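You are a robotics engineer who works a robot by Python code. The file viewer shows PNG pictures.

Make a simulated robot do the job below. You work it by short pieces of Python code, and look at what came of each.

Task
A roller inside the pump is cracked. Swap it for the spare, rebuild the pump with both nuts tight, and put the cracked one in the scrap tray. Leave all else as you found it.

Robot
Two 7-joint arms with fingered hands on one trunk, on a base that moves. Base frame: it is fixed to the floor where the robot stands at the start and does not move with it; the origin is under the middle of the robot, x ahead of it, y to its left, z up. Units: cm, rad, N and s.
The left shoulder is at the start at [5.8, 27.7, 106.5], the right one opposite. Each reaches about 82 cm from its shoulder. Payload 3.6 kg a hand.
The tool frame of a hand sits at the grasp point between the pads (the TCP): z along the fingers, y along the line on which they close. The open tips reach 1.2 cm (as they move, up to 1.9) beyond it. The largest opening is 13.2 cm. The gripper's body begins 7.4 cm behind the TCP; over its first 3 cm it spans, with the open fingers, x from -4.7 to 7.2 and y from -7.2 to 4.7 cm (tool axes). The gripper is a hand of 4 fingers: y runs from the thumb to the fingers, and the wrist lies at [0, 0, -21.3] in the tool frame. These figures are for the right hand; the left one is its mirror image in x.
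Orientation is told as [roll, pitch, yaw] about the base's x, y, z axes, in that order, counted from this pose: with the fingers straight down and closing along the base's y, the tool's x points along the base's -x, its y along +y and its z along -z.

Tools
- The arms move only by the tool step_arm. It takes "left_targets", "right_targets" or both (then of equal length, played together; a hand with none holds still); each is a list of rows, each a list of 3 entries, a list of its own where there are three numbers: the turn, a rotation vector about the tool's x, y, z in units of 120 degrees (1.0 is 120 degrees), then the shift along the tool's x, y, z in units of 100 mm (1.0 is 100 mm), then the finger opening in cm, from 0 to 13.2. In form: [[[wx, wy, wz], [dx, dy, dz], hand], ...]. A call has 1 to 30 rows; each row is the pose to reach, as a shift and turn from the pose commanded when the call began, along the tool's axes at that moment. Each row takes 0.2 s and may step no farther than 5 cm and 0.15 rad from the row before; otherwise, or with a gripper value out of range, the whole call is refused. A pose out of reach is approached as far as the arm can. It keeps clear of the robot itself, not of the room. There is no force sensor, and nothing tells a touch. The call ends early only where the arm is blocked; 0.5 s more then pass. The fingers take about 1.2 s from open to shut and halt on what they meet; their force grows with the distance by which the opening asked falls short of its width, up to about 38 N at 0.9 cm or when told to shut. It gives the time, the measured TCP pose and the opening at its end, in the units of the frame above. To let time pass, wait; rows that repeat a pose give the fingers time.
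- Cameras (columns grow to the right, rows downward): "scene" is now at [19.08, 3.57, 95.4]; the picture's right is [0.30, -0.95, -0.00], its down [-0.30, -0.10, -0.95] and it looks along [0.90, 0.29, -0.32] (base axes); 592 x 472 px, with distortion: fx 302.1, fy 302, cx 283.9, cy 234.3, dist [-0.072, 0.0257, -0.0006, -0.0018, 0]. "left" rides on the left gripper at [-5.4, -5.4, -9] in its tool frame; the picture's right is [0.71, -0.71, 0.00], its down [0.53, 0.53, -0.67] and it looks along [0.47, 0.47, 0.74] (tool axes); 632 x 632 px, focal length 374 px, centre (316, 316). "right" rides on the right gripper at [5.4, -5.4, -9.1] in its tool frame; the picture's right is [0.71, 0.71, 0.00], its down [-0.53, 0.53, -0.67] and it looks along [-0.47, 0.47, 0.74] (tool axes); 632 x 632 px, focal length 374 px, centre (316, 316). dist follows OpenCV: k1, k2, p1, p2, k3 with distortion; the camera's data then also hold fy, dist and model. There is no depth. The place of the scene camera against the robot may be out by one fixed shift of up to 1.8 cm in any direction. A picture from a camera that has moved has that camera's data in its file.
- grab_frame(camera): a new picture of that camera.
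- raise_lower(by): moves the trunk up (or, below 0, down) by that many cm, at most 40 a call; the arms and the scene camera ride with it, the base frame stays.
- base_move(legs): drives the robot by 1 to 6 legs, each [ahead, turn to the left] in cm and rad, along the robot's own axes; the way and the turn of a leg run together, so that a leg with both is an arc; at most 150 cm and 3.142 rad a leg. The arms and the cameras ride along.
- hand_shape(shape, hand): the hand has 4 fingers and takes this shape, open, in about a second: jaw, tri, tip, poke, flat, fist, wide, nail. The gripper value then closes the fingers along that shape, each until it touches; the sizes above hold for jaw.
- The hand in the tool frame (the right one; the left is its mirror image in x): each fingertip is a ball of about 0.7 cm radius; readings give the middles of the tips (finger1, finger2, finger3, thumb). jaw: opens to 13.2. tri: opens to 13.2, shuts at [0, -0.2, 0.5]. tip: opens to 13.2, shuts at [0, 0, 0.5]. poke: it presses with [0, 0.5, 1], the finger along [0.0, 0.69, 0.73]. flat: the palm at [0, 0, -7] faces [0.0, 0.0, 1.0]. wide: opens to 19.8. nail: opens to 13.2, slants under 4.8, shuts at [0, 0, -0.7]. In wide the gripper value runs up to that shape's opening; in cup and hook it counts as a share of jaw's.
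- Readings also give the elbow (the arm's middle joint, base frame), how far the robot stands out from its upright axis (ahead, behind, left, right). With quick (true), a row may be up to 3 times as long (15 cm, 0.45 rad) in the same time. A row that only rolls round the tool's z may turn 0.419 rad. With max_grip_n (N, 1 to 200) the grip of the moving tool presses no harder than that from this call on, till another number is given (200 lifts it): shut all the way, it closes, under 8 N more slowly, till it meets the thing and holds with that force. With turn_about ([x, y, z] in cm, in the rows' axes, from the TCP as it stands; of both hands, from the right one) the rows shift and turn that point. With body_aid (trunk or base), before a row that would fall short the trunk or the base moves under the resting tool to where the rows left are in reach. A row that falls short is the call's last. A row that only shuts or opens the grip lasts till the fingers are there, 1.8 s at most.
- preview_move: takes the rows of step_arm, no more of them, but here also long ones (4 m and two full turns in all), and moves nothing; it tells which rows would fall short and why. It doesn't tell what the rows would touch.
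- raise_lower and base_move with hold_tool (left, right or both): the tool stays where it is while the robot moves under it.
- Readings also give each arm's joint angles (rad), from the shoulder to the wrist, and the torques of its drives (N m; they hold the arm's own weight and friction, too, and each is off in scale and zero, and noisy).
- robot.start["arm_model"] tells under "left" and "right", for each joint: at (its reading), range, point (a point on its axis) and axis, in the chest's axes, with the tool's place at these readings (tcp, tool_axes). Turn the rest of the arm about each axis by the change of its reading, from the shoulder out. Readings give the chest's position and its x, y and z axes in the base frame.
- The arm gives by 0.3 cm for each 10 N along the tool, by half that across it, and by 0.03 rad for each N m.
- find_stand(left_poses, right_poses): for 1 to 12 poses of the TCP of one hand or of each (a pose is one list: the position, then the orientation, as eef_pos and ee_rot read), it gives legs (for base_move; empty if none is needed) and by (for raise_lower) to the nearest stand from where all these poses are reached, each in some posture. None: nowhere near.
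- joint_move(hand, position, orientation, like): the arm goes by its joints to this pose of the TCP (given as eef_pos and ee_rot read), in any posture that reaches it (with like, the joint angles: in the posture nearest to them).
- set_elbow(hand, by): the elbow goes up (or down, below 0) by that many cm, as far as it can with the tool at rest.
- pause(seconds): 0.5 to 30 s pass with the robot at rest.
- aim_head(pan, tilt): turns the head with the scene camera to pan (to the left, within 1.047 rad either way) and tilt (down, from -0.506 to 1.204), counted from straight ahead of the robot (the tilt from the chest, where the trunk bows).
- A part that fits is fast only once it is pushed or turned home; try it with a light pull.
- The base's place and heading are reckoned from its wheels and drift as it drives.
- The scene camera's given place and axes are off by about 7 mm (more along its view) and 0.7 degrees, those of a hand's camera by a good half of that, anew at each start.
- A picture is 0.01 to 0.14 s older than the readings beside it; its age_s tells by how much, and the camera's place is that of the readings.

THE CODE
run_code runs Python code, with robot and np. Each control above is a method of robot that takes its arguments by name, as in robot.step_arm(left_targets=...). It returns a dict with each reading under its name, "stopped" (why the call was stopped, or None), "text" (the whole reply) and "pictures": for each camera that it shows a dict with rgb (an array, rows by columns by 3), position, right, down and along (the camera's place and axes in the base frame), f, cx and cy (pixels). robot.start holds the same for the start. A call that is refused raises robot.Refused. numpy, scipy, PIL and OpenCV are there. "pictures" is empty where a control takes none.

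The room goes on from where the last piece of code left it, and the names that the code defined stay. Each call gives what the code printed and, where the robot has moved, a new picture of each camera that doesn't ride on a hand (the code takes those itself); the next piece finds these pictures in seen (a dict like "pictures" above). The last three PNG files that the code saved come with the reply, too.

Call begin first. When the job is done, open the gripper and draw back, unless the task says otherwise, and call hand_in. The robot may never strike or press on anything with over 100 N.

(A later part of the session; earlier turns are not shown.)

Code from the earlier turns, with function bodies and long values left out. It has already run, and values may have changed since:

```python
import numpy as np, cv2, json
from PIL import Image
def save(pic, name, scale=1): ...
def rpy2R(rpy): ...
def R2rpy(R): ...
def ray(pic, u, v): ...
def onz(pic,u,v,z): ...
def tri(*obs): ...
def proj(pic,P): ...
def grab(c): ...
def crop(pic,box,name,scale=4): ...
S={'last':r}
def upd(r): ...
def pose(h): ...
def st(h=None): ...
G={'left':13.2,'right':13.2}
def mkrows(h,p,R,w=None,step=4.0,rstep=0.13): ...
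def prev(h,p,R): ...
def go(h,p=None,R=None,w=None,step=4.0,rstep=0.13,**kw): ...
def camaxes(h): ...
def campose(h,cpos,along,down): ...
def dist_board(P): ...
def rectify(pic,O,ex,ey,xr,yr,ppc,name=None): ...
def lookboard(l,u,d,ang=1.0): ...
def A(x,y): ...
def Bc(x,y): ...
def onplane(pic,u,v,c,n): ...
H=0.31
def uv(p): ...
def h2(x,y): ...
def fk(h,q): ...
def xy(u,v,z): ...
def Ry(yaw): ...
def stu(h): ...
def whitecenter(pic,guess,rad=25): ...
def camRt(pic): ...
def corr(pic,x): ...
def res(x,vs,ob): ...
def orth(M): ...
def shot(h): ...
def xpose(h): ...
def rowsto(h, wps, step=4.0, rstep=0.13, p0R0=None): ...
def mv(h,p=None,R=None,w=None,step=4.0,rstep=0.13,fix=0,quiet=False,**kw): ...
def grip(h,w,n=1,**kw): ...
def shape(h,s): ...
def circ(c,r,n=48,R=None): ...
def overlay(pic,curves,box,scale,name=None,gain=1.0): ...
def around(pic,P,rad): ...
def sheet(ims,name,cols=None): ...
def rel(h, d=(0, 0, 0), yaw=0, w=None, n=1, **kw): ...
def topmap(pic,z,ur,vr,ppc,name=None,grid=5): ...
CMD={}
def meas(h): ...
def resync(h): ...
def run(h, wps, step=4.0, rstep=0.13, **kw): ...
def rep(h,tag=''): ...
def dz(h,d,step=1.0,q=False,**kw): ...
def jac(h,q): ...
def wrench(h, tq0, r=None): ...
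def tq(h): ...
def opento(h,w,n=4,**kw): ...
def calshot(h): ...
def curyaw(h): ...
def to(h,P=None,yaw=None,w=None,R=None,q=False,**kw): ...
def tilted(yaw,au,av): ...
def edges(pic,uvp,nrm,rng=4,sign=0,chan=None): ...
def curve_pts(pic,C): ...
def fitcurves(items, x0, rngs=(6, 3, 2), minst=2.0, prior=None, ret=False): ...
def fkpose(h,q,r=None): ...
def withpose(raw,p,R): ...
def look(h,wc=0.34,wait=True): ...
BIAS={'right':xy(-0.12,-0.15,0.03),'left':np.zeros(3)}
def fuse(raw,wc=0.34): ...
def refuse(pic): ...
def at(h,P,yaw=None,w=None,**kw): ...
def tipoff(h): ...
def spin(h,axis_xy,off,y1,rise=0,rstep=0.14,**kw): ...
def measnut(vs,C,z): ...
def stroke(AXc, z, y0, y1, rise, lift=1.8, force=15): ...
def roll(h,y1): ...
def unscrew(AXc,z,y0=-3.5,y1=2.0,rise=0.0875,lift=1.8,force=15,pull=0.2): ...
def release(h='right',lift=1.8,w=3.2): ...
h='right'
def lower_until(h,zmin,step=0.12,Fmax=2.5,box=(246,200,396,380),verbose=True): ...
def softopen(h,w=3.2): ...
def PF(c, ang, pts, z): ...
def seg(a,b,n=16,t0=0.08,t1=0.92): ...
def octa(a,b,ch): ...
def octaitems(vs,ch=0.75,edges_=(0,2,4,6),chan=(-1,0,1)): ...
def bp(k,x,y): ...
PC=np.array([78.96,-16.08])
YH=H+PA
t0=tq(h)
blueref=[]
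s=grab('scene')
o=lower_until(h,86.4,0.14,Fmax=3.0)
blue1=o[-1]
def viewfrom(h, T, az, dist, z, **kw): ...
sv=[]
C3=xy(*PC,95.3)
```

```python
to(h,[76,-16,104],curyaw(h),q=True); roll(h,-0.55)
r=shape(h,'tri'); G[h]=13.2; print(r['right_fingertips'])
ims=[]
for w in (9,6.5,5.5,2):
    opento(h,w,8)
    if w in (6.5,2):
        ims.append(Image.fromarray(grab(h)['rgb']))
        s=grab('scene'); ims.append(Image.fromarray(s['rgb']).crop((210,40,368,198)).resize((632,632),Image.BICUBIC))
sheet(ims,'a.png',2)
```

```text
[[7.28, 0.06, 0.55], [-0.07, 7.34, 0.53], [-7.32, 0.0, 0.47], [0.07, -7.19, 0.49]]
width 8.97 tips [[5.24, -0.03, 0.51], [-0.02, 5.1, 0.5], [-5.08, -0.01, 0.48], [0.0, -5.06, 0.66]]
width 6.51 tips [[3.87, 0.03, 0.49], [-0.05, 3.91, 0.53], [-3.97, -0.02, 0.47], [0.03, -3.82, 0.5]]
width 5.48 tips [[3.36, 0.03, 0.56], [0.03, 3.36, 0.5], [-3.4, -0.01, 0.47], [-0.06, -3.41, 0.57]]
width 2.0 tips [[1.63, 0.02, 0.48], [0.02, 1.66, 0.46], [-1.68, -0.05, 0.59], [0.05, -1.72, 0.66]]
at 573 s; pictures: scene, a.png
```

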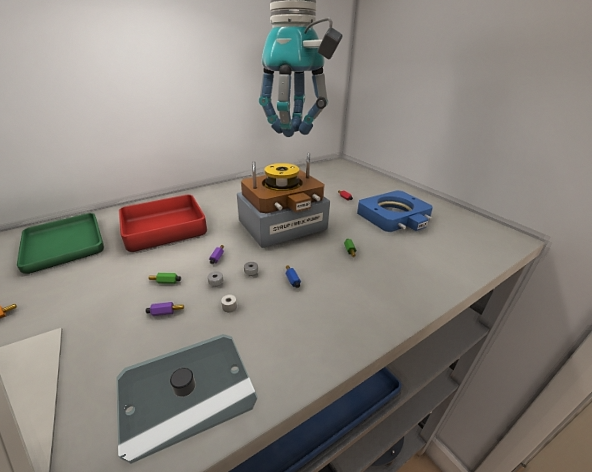

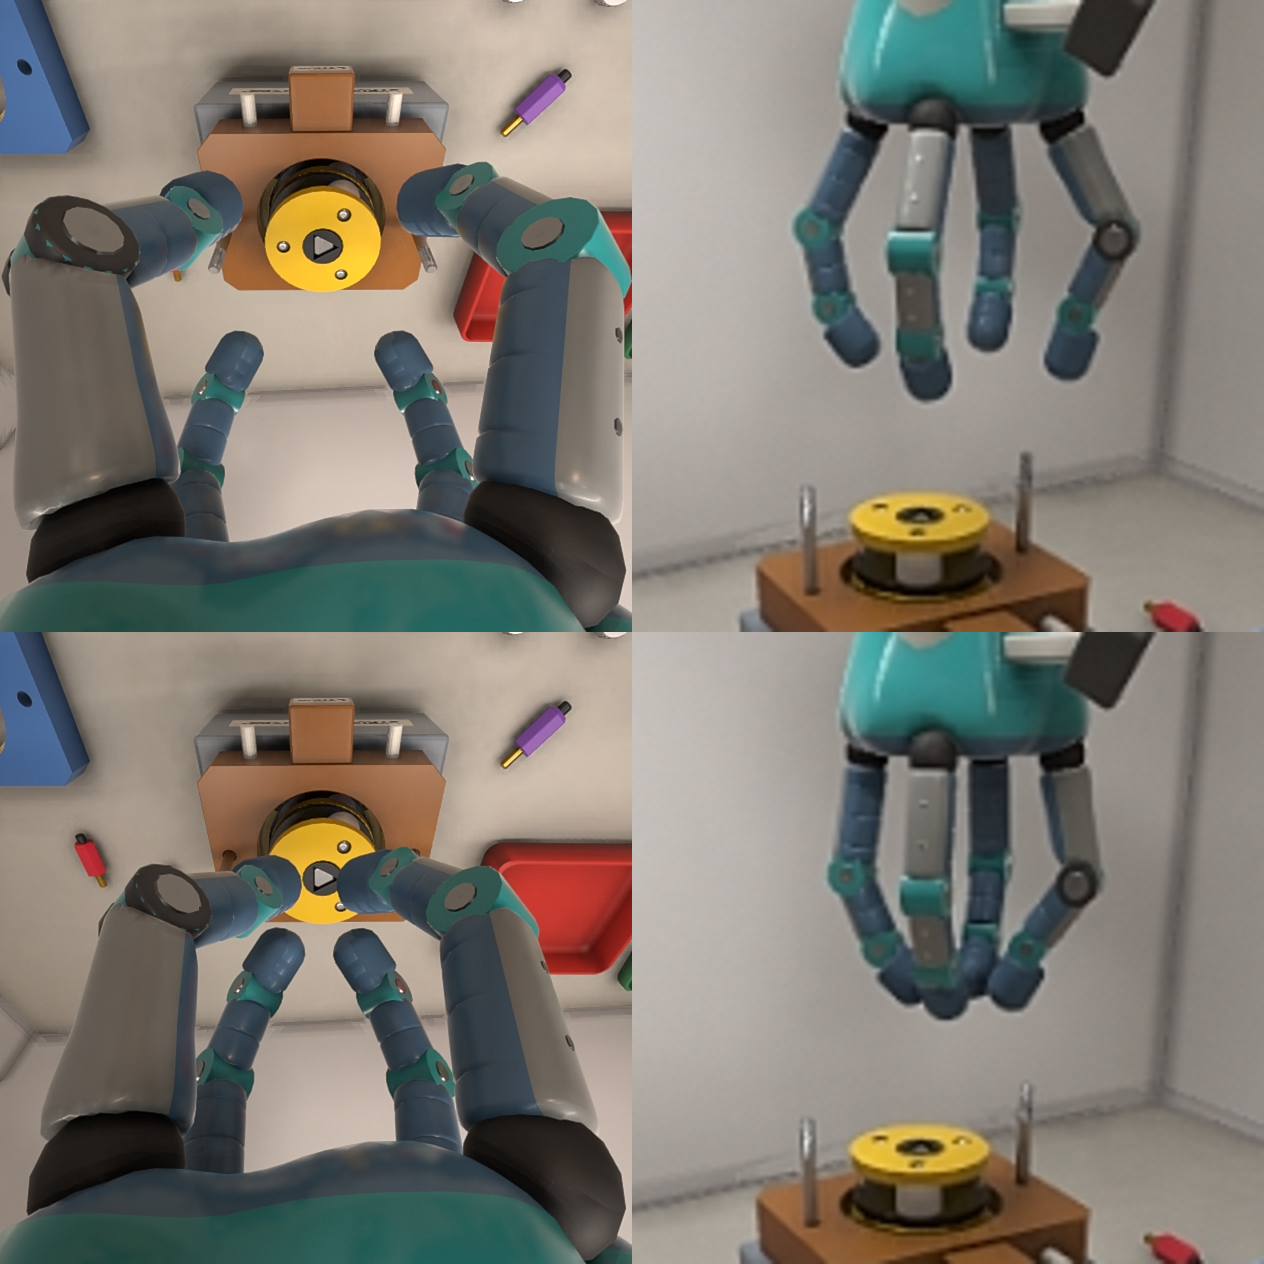

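```python
def arc(c,r,a0,a1,n=30):
    a=np.linspace(a0,a1,n+1)+H; return np.array(c,float)+np.stack([r*np.cos(a),r*np.sin(a),0*a],1)
# register every side view on the plate's rim, then overlay candidate heights
def register(v_,curves,rngs=(4,2)):
    def shifted(x):
        q=dict(v_); Rc,t=camRt(v_); q['position']=t+x[:3]; return q
    x,e,k=fitcurves([(v_,lambda x,c=c:c-x[:3],0,None) for c in curves],np.zeros(3),rngs=rngs,prior=[0.1]*3)
    return shifted(x),x,e
svr=[]
for v_ in sv:
    q,x,e=register(v_,[circ(xy(*PC,96.36),2.99,96),circ(xy(*PC,96.36),1.06)]); svr.append(q); print(x,e)
az=[-94,-154,146,86,20]
ims=[]
for k in (1,2):
    a_=np.radians(az[k]); cs=[arc(xy(*PC,z),2.99,a_-1.2,a_+1.2) for z in (95.86,94.4,93.9,93.4)]
    rb=PC+2.05*np.array([np.cos(np.radians(146)),np.sin(np.radians(146))])
    cs+=[arc(xy(*rb,94.4),0.94,np.radians(146)-1.5,np.radians(146)+1.5,16),circ(xy(*PC,93.83),3.6,96)]
    u,v=proj(svr[k],C3)[0]
    ims.append(overlay(svr[k],cs,(u-80,v-85,u+80,v-5),8,gain=1.5))
sheet(ims,'a.png',1)
```

```text
[0.003 0.005 0.032] 0.0937361542185738
[0.001 0.015 0.001] 0.11312508685114653
[0.04 0.1  0.01] 0.1049978513911477
[0.038 0.047 0.033] 0.08845489929807591
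[ 0.049  0.006 -0.025] 0.08552855449444484
at 573 s; pictures: a.png
```

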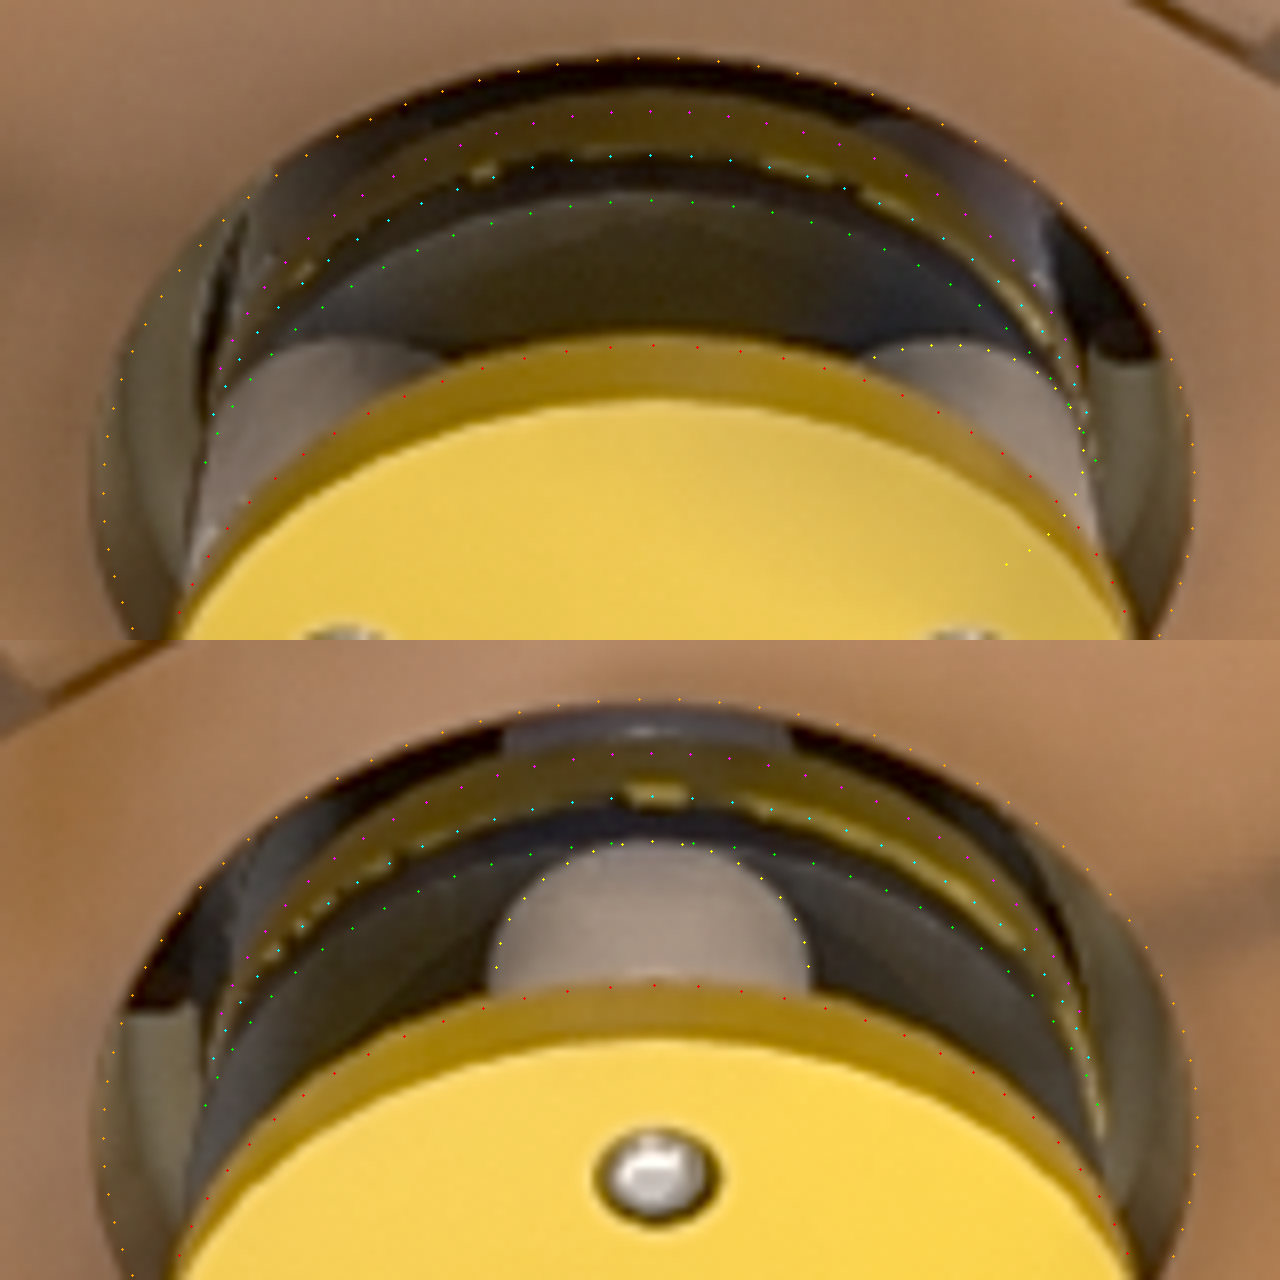

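```python
shape(h,'jaw'); G[h]=13.2; opento(h,7.4,8)
YP=YH-np.pi/4
BIAS[h]=xy(-0.06,-0.11,0.06)
at(h,[*PC,100],YP); at(h,[*PC,96.72],YP,step=0.8); t0=tq(h)
a=look(h); q,x,e=register(a,[circ(xy(*PC,96.36),2.99,96),circ(xy(*PC,96.36),1.06)]); print('reg',uv(x),e, 'true tcp',uv(a['fp']+x))
run(h,[(None,None,6.8),(None,None,6.2),(None,None,5.6),(None,None,4.5)],max_grip_n=6); opento(h,4.5,5); print(wrench(h,t0))
pl0=look(h); PLCMD=CMD[h]; s0_=grab('scene')
dz(h,0.6,step=0.2); print(wrench(h,t0)); b=look(h); s1_=grab('scene')
sheet([overlay(v_,[],(156,130,486,430),2) for v_ in (pl0,b)]+[overlay(v_,[],(243,135,325,210),8,gain=1.3) for v_ in (s0_,s1_)],'a.png',2)
```

```text
width 7.41 tips [[4.3, -0.05, 0.48], [-0.02, 4.41, 0.52], [-4.36, 0.0, 0.53], [0.01, -4.38, 0.47]]
 right cmd [ 79.02 -15.97  99.94] err [-0.12  0.03  0.1 ] rerr [ 0.001  0.005 -0.003] w 7.41 q7 -0.237 elb [ 52. -26. 123.] tq [14.87, 6.95, 4.88, 0.28, -0.05, 0.02, -0.01]
 right cmd [ 79.02 -15.97  96.66] err [-0.02 -0.14  0.08] rerr [ 0.     0.003 -0.003] w 7.41 q7 -0.25 elb [ 52. -26. 122.] tq [15.05, 6.39, 4.97, 0.59, -0.04, 0.06, 0.01]
reg [-0.044  0.036  0.07 ] 0.17190658752563287 true tcp [ 78.937 -16.065  96.826]
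width 5.64 tips [[3.41, 0.04, 0.46], [0.05, 3.4, 0.49], [-3.42, -0.02, 0.43], [-0.04, -3.47, 0.46]]
[0.576 0.078 0.231]
 right cmd [ 79.02 -15.97  97.26] err [-0.07 -0.18  0.05] rerr [-0.     0.003 -0.004] w 5.64 q7 -0.248 elb [ 52. -26. 122.] tq [15.41, 6.92, 5.27, 0.58, 0.05, -0.11, 0.09]
[ 0.898  0.171 -1.442]
at 584 s; pictures: scene, a.png
```

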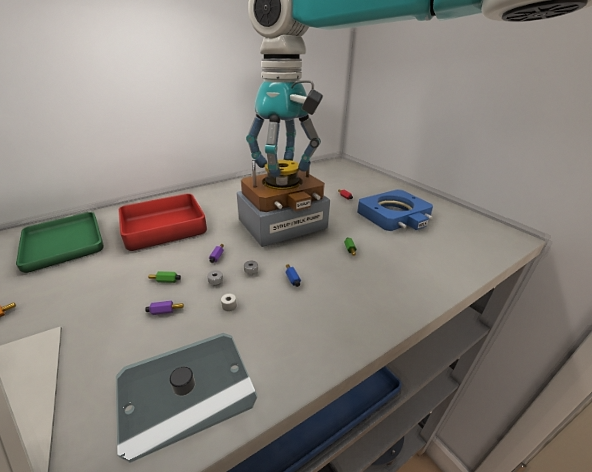

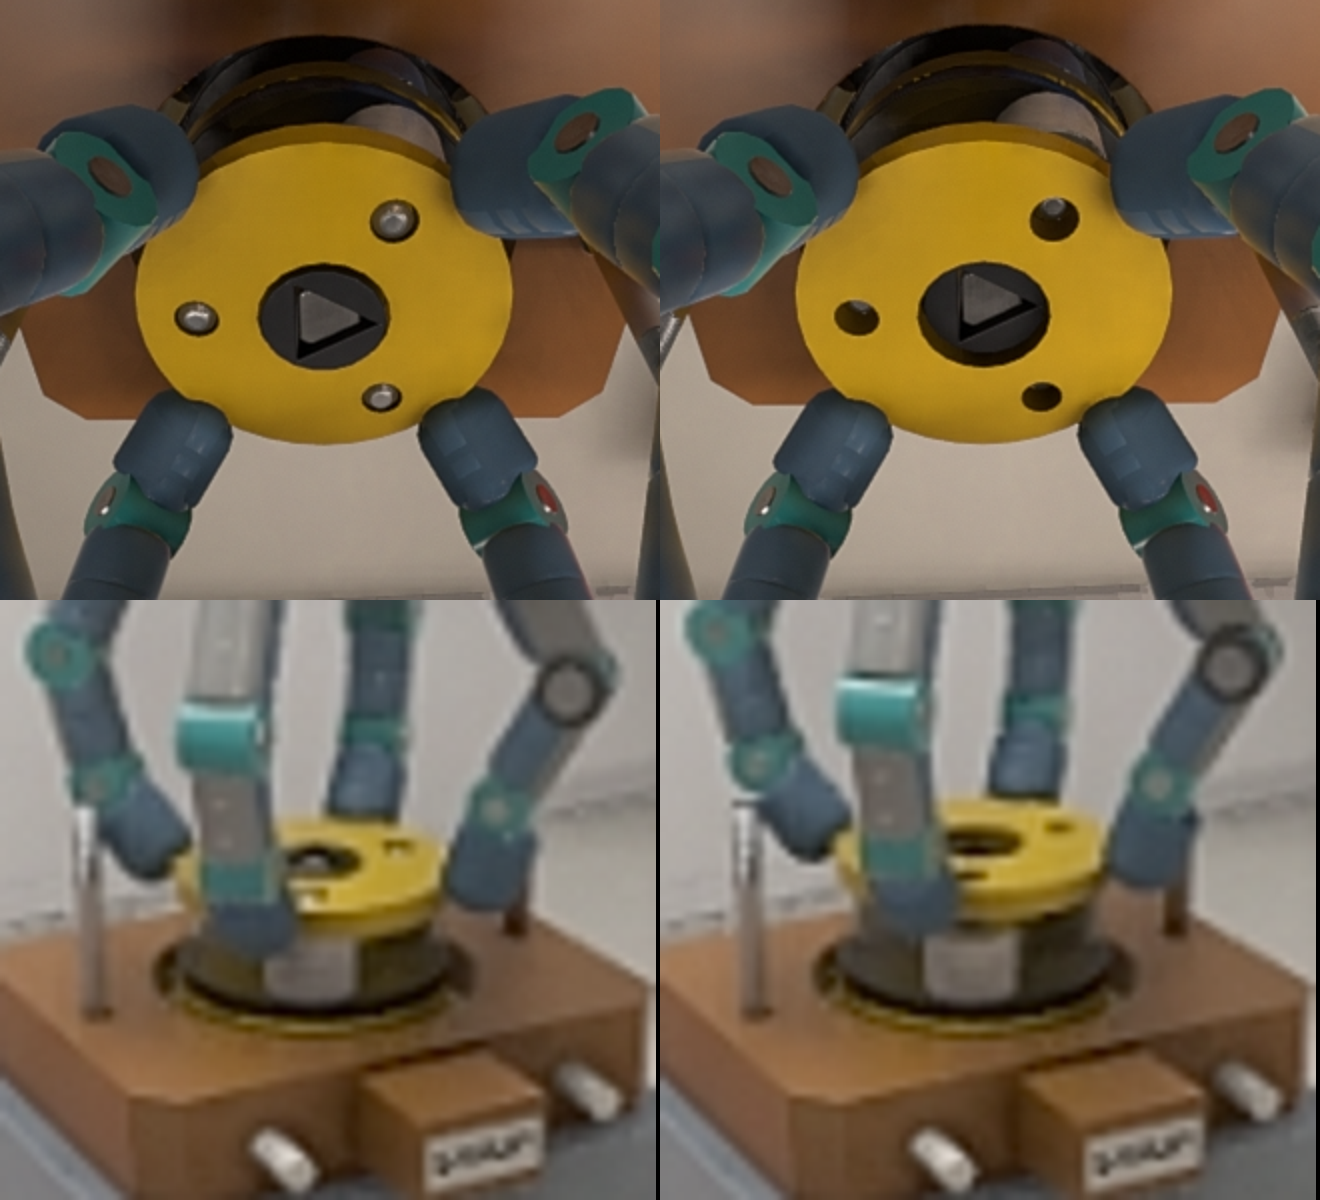

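```python
plref=[]
for d in (0.5,0.5,1.0,1.5):
    dz(h,d,step=0.4,q=True); plref.append(look(h,wait=False))
dz(h,3.5,step=1,q=True); a=look(h); plref.append(a)
to(h,[80.5,-15.97,104.3],YP); b=look(h)
s=grab('scene')
sheet([overlay(a,[],around(a,xy(*PC,95.7),85),4.5),overlay(b,[],around(b,xy(*PC,95.7),85),4.5)],'a.png',2)
overlay(s,[],(243,120,325,210),10,'b.png',gain=1.2);
```

```text
right cmd [ 80.5  -15.97 104.3 ] err [-0.18 -0.03  0.09] rerr [ 0.001  0.004 -0.003] w 5.72 q7 -0.288 elb [ 53. -25. 125.] tq [15.55, 7.02, 4.61, 0.38, -0.04, 0.05, 0.01]
at 591 s; pictures: scene, a.png, b.png
```

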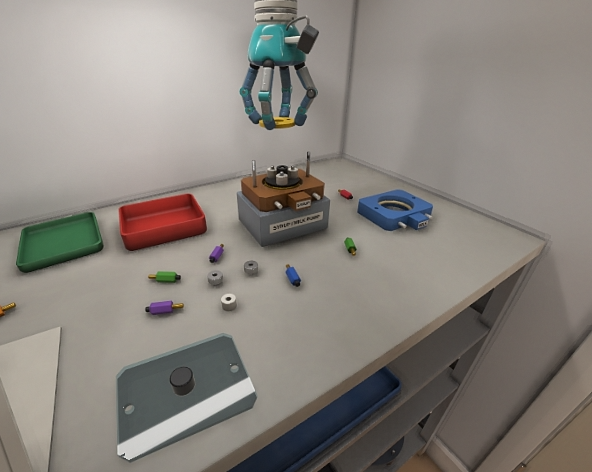

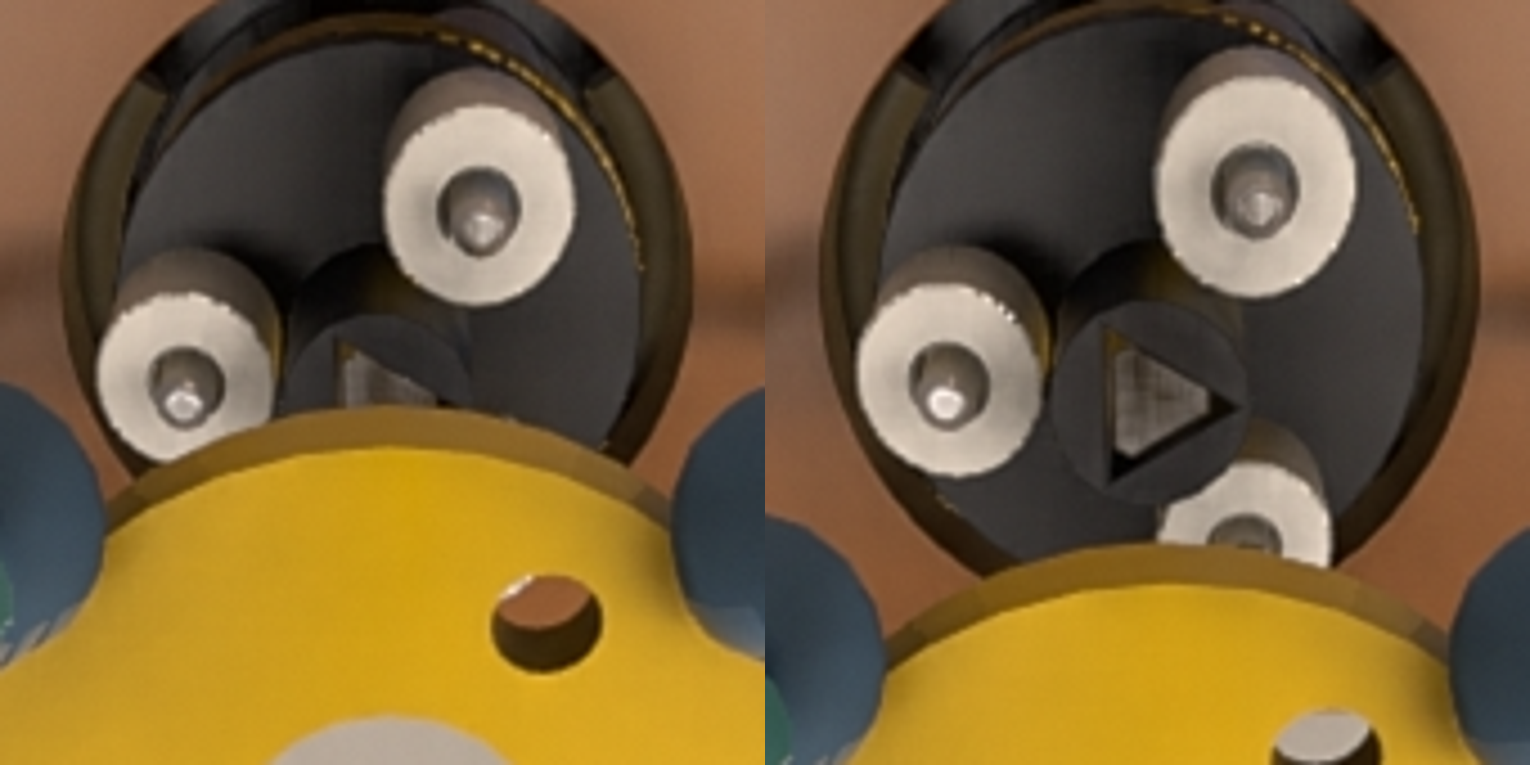

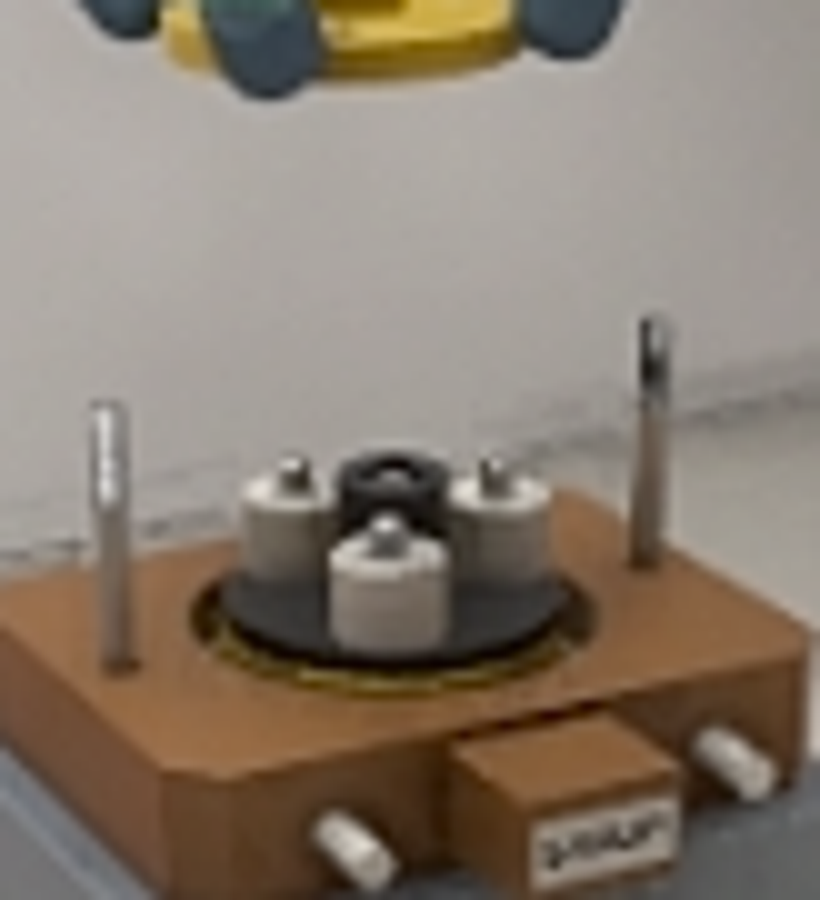

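```python
ims=[]; uviews=[]
for az in (86,20,-60):
    a=viewfrom(h,PC,np.radians(az),-3.0,104.3,q=True); uviews.append(a); ims.append(overlay(a,[],around(a,xy(*PC,95.5),85),3.6))
sheet(ims,'a.png',3)
```

```text
at 606 s; pictures: scene, a.png
```

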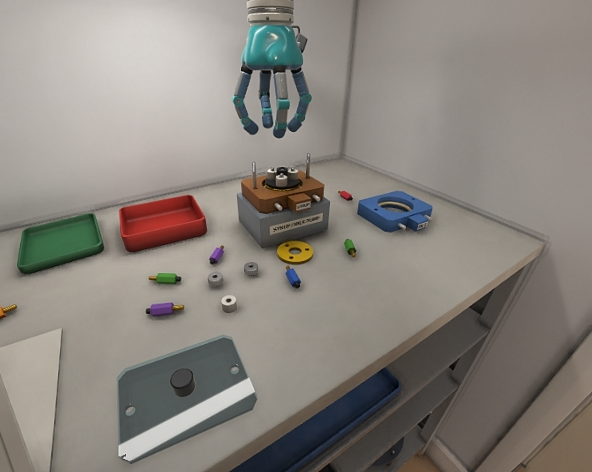

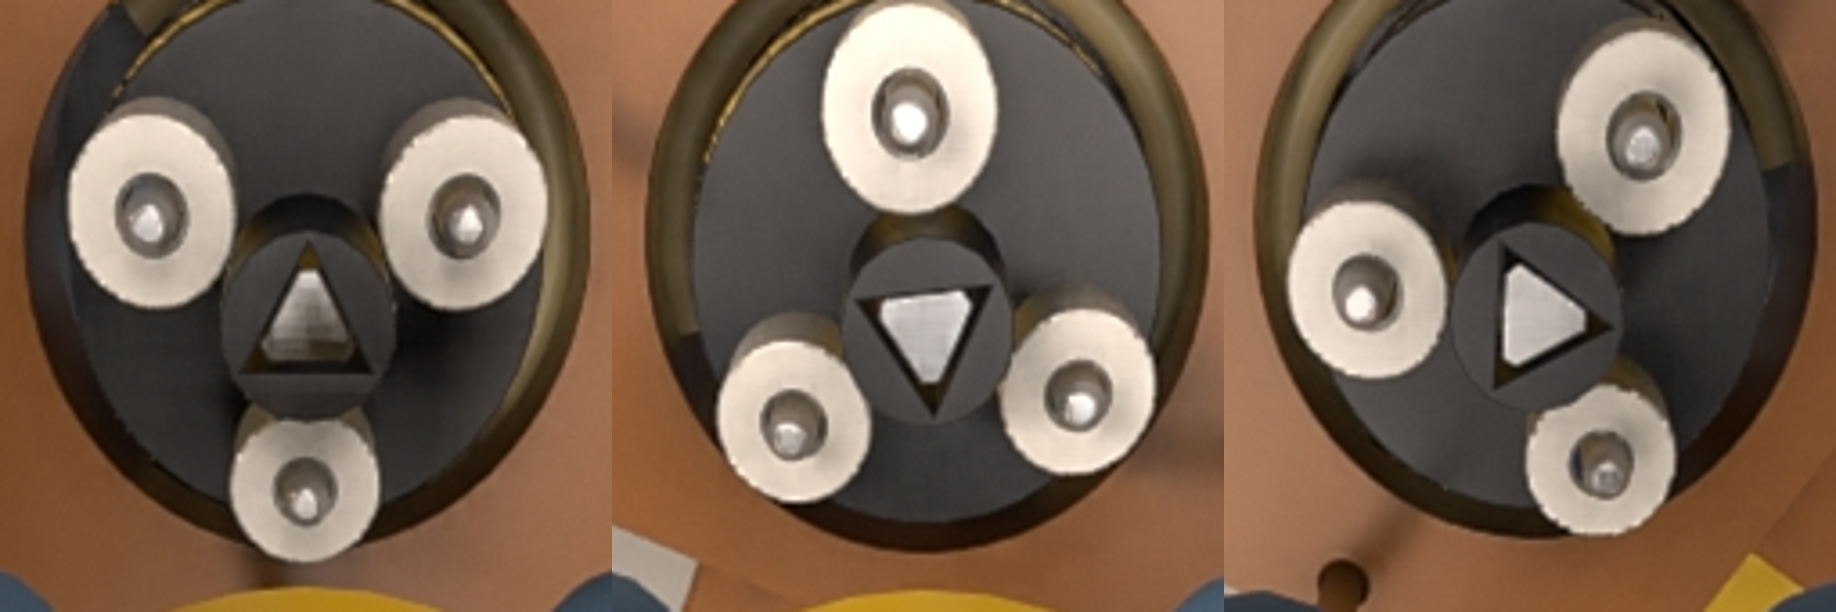

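```python
opento(h,5.45,6); fr=look(h)
sheet([overlay(v_,[],(136,130,506,430),1.9) for v_ in (pl0,plref[3],b,uviews[0],uviews[1],fr)],'b.png',2)
opento(h,13.2,3)
to(h,[68,-14,104],curyaw(h),q=True); roll(h,-0.47); to(h,[66,-14,100],-0.47); a=look(h); save(a,'a.png',2); plA=a
```

```text
width 5.43 tips [[3.41, -0.02, 0.54], [0.0, 3.38, 0.46], [-3.3, 0.03, 0.4], [0.01, -3.41, 0.54]]
width 13.11 tips [[7.33, -0.03, 0.46], [0.01, 7.29, 0.66], [-7.25, 0.11, 0.51], [-0.01, -7.3, 0.52]]
 right cmd [ 66. -14. 100.] err [-0.01 -0.13  0.23] rerr [ 0.003  0.003 -0.002] w 13.11 q7 0.084 elb [ 45. -35. 121.] tq [12.15, 6.26, 5.97, 0.33, 0.07, -0.08, -0.05]
at 615 s; pictures: scene, b.png, a.png
```

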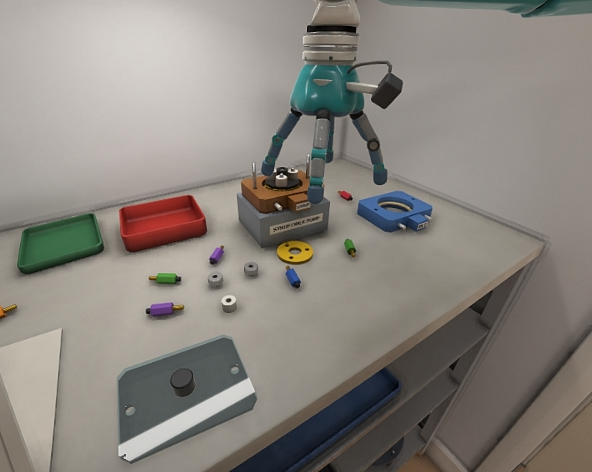

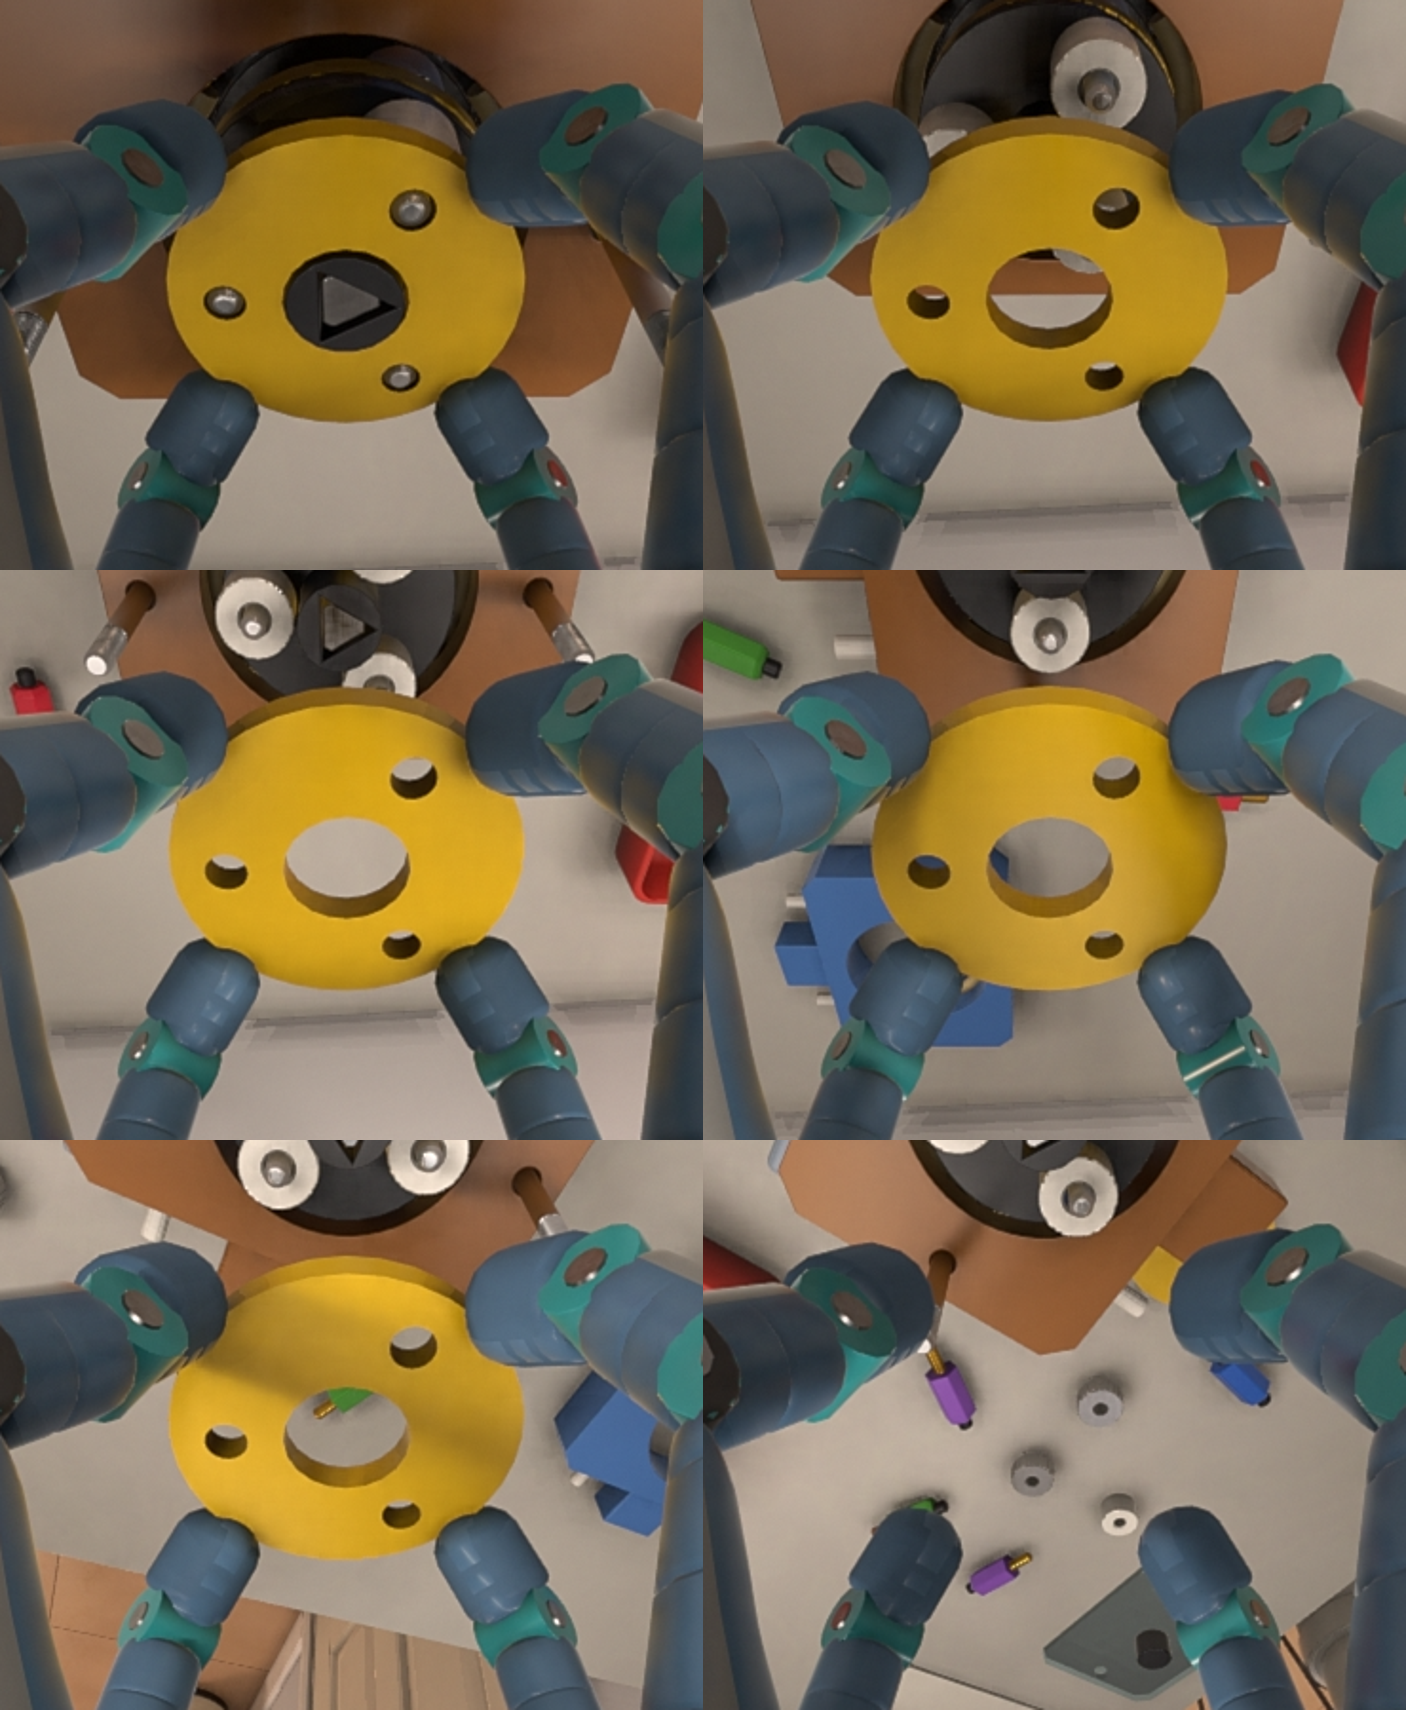

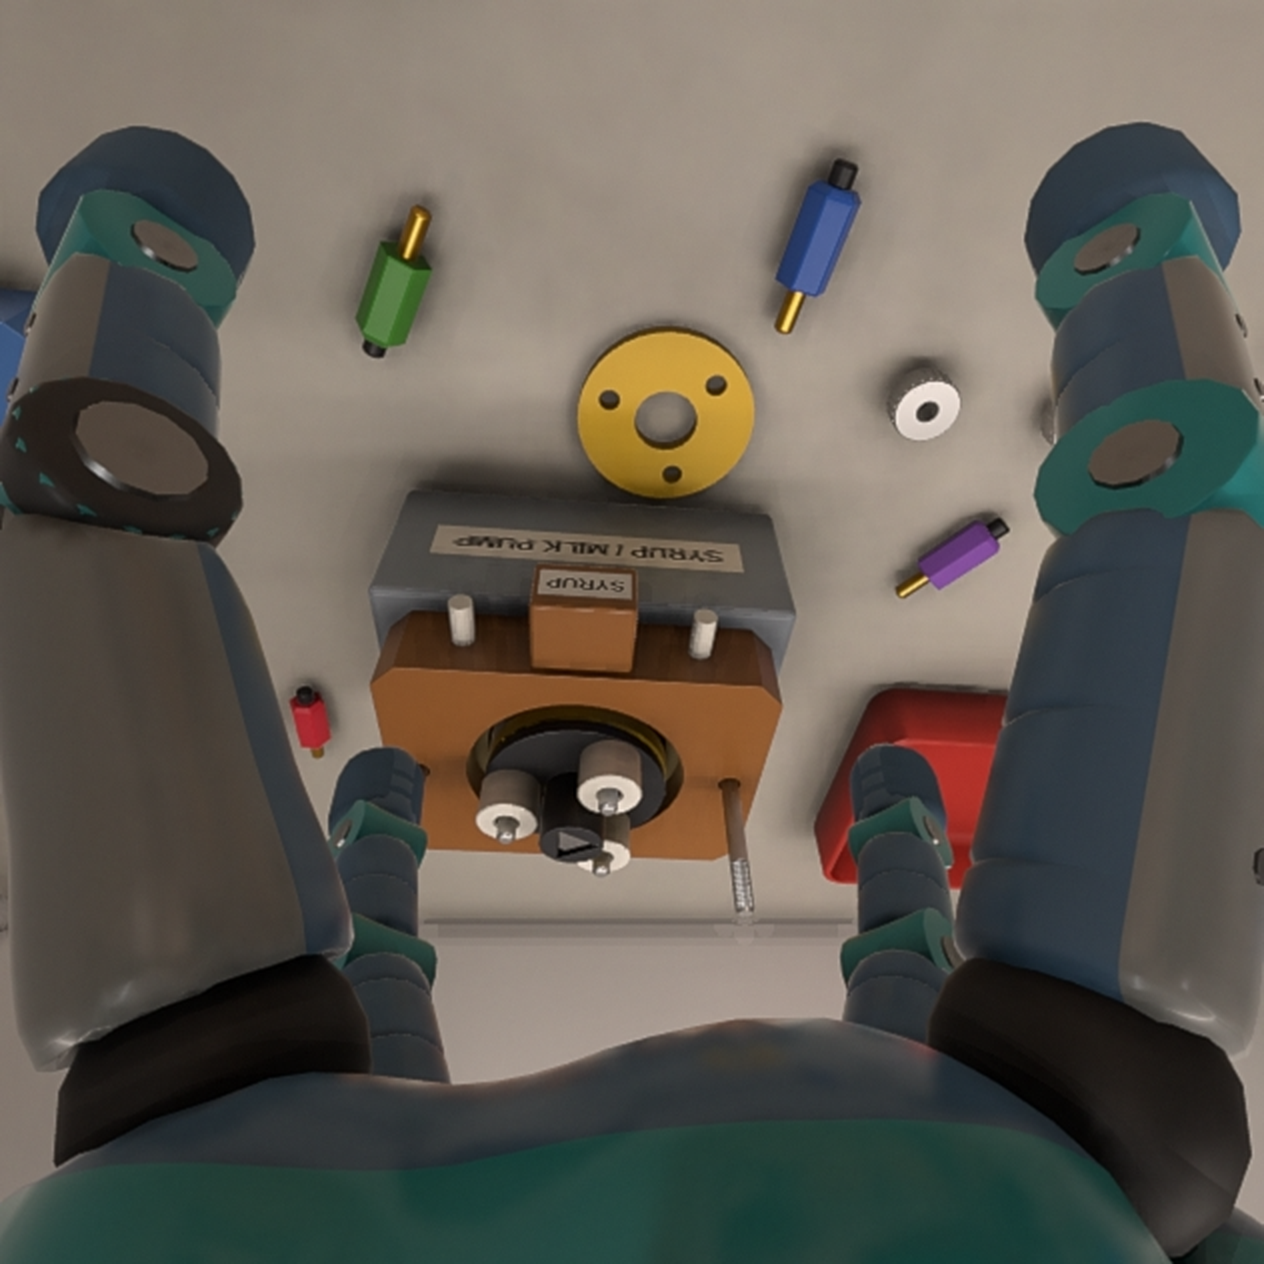

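```python
def fitplate(vs,c0,a0=None,free_z=False,z=85.62,rngs=(6,3,2)):
    # outer rim, centre hole and three pin holes; returns u,v,z,angle
    def cen(x): return xy(x[0],x[1],x[2])
    it=[]
    for v_ in vs:
        it+=[(v_,lambda x:circ(cen(x),2.99,96),0,(1,0.7,-1)),(v_,lambda x:circ(cen(x),1.06),0,(1,0.7,-1))]
        if a0 is not None:
            for k in range(3): it.append((v_,lambda x,k=k:circ(xy(x[0]+2.05*np.cos(x[3]+k*2*np.pi/3),x[1]+2.05*np.sin(x[3]+k*2*np.pi/3),x[2]),0.35,24),0,(1,0.7,-1)))
    return fitcurves(it,[c0[0],c0[1],z,a0 or 0],rngs=rngs,minst=3,prior=[10,10,10 if free_z else 0.002,10])
def platecurves(x): return [circ(xy(*x[:3]),2.99,96),circ(xy(*x[:3]),1.06)]+[circ(xy(x[0]+2.05*np.cos(x[3]+k*2*np.pi/3),x[1]+2.05*np.sin(x[3]+k*2*np.pi/3),x[2]),0.35,16) for k in range(3)]
c0=uv(onz(plA,*h2(666,420),85.62)); hh=uv(onz(plA,*h2(672,474),85.62))-c0
x,e,k=fitplate([plA],c0,np.arctan2(hh[1],hh[0]),True); print(x,e,k); PLX=x
for n,a,z in [('bluetip',(785,330),85.7),('blueend',(846,165),85.7),('greentip',(421,208),85.7),('greenend',(372,352),85.7),('baseL',(770,516),85.3),('baseR',(411,492),85.3)]: print(n,uv(onz(plA,*h2(*a),z)))
overlay(plA,platecurves(x),around(plA,xy(*x[:3]),60),6,'b.png')
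to(h,[60,-14,100],-0.47,q=True)
r=shape(h,'poke'); print(r['right_fingertips'],r['right_width']); upd(robot.pause(seconds=1)); print(S['last']['right_fingertips'],S['last']['right_width'])
save(grab(h),'a.png',1.3); crop(grab('scene'),(250,20,470,260),'c.png',4)
```

```text
[ 70.196 -13.057  85.567   0.144] 0.11677646465735278 220
bluetip [67.075 -9.468 85.7  ]
blueend [62.661 -8.433 85.7  ]
greentip [ 63.748 -20.137  85.7  ]
greenend [ 67.81  -22.432  85.7  ]
baseL [74.139 -8.98  85.3  ]
baseR [ 73.141 -22.317  85.3  ]
[[1.64, -0.02, -2.42], [0.03, 1.97, -2.36], [-1.73, 0.04, -2.32], [-0.01, 0.34, 0.36]] 0.0
[[2.0, 0.04, -2.76], [-0.02, 1.85, -2.77], [-1.95, -0.01, -2.67], [0.04, -0.02, 0.48]] 0.0
at 618 s; pictures: scene, b.png, a.png, c.png
```

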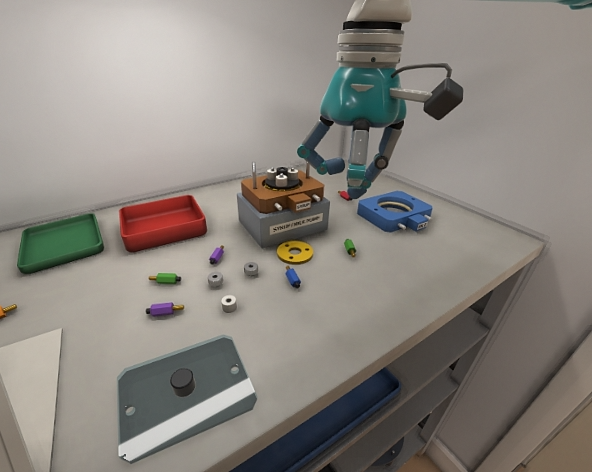

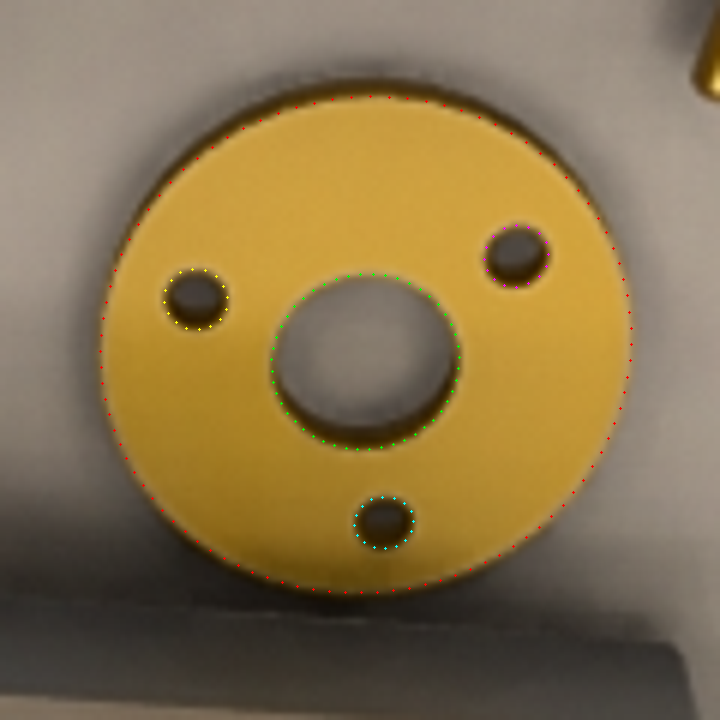

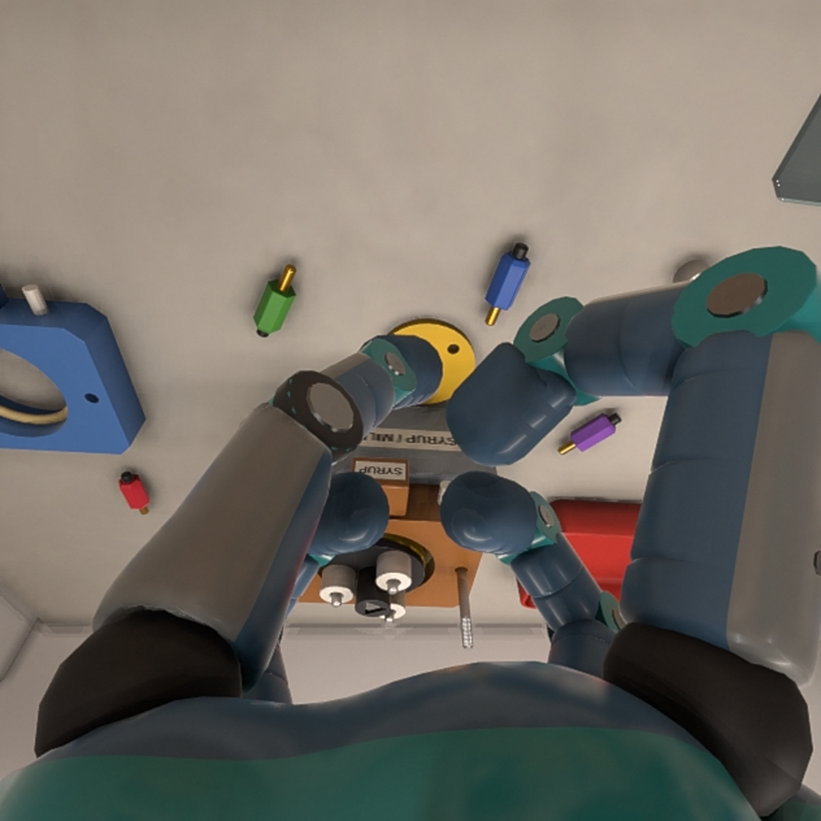

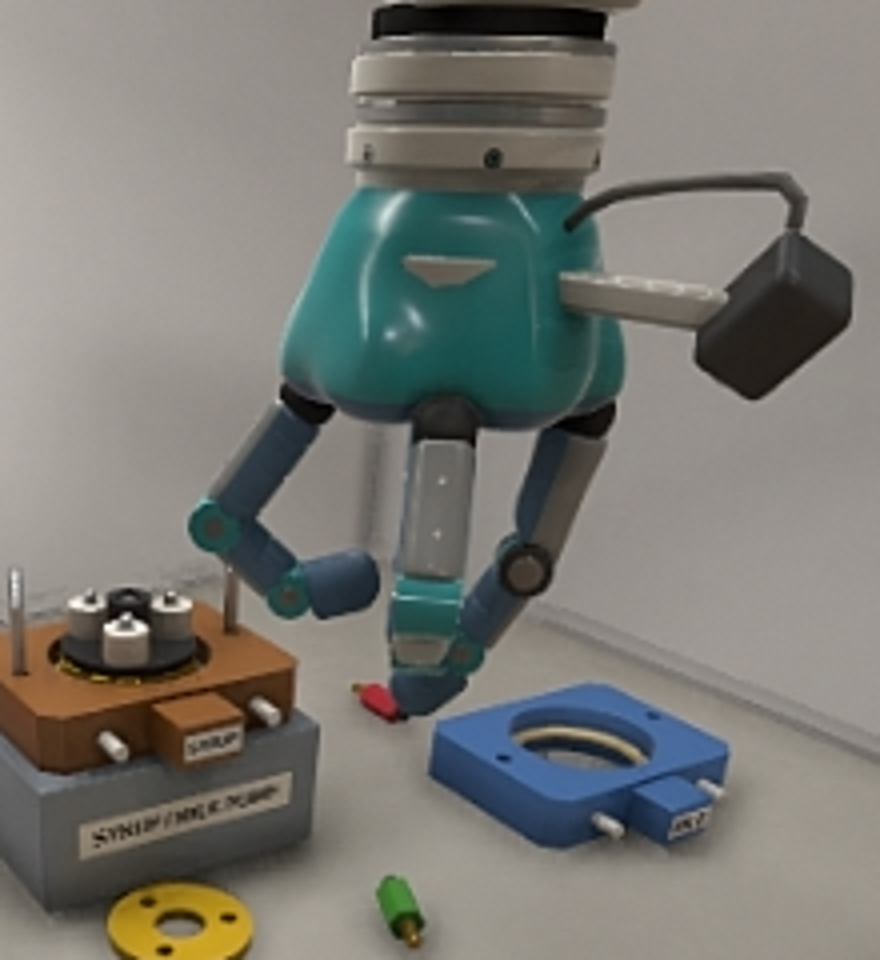

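```python
shape(h,'jaw'); G[h]=13.2; opento(h,13.2,5)
f3=np.array(S['last']['right_fingertips'][2])
Rh=tilted(H,0,0.24); print(uv(Rh[:,2]),uv(Rh@f3))
def tipto(P,step=1.5,q=False):
    r=run(h,[(xy(*P)-Rh@f3-BIAS[h],Rh,None)],step=step); return r if q else rep(h)
tipto([66,-13.06,95],3,True); tipto([68.5,-13.06,90],2,True); tipto([70.15,-13.06,87.4])
a=look(h)
print([uv(a['fp']+a['fR']@t) for t in np.array(S['last']['right_fingertips'])])
overlay(a,platecurves(PLX)+[[a['fp']+a['fR']@f3]],(100,250,330,480),4,'a.png'); crop(grab('scene'),(230,130,400,320),'b.png',5)
```

```text
width 13.1 tips [[7.3, 0.0, 0.53], [-0.03, 7.33, 0.65], [-7.22, 0.0, 0.53], [-0.02, -7.34, 0.59]]
[-0.238  0.    -0.971] [ 6.887  0.    -2.231]
 right cmd [ 63.32 -12.95  89.57] err [-0.08 -0.06  0.18] rerr [-0.001  0.001 -0.003] w 13.1 q7 -0.784 elb [ 47. -31. 116.] tq [11.92, 7.07, 5.46, 0.82, 0.02, -0.03, -0.03]
[array([ 56.093, -13.085,  90.905]), array([63.196, -5.769, 89.035]), array([ 70.194, -13.113,  87.441]), array([ 63.174, -20.439,  89.105])]
at 625 s; pictures: scene, a.png, b.png
```

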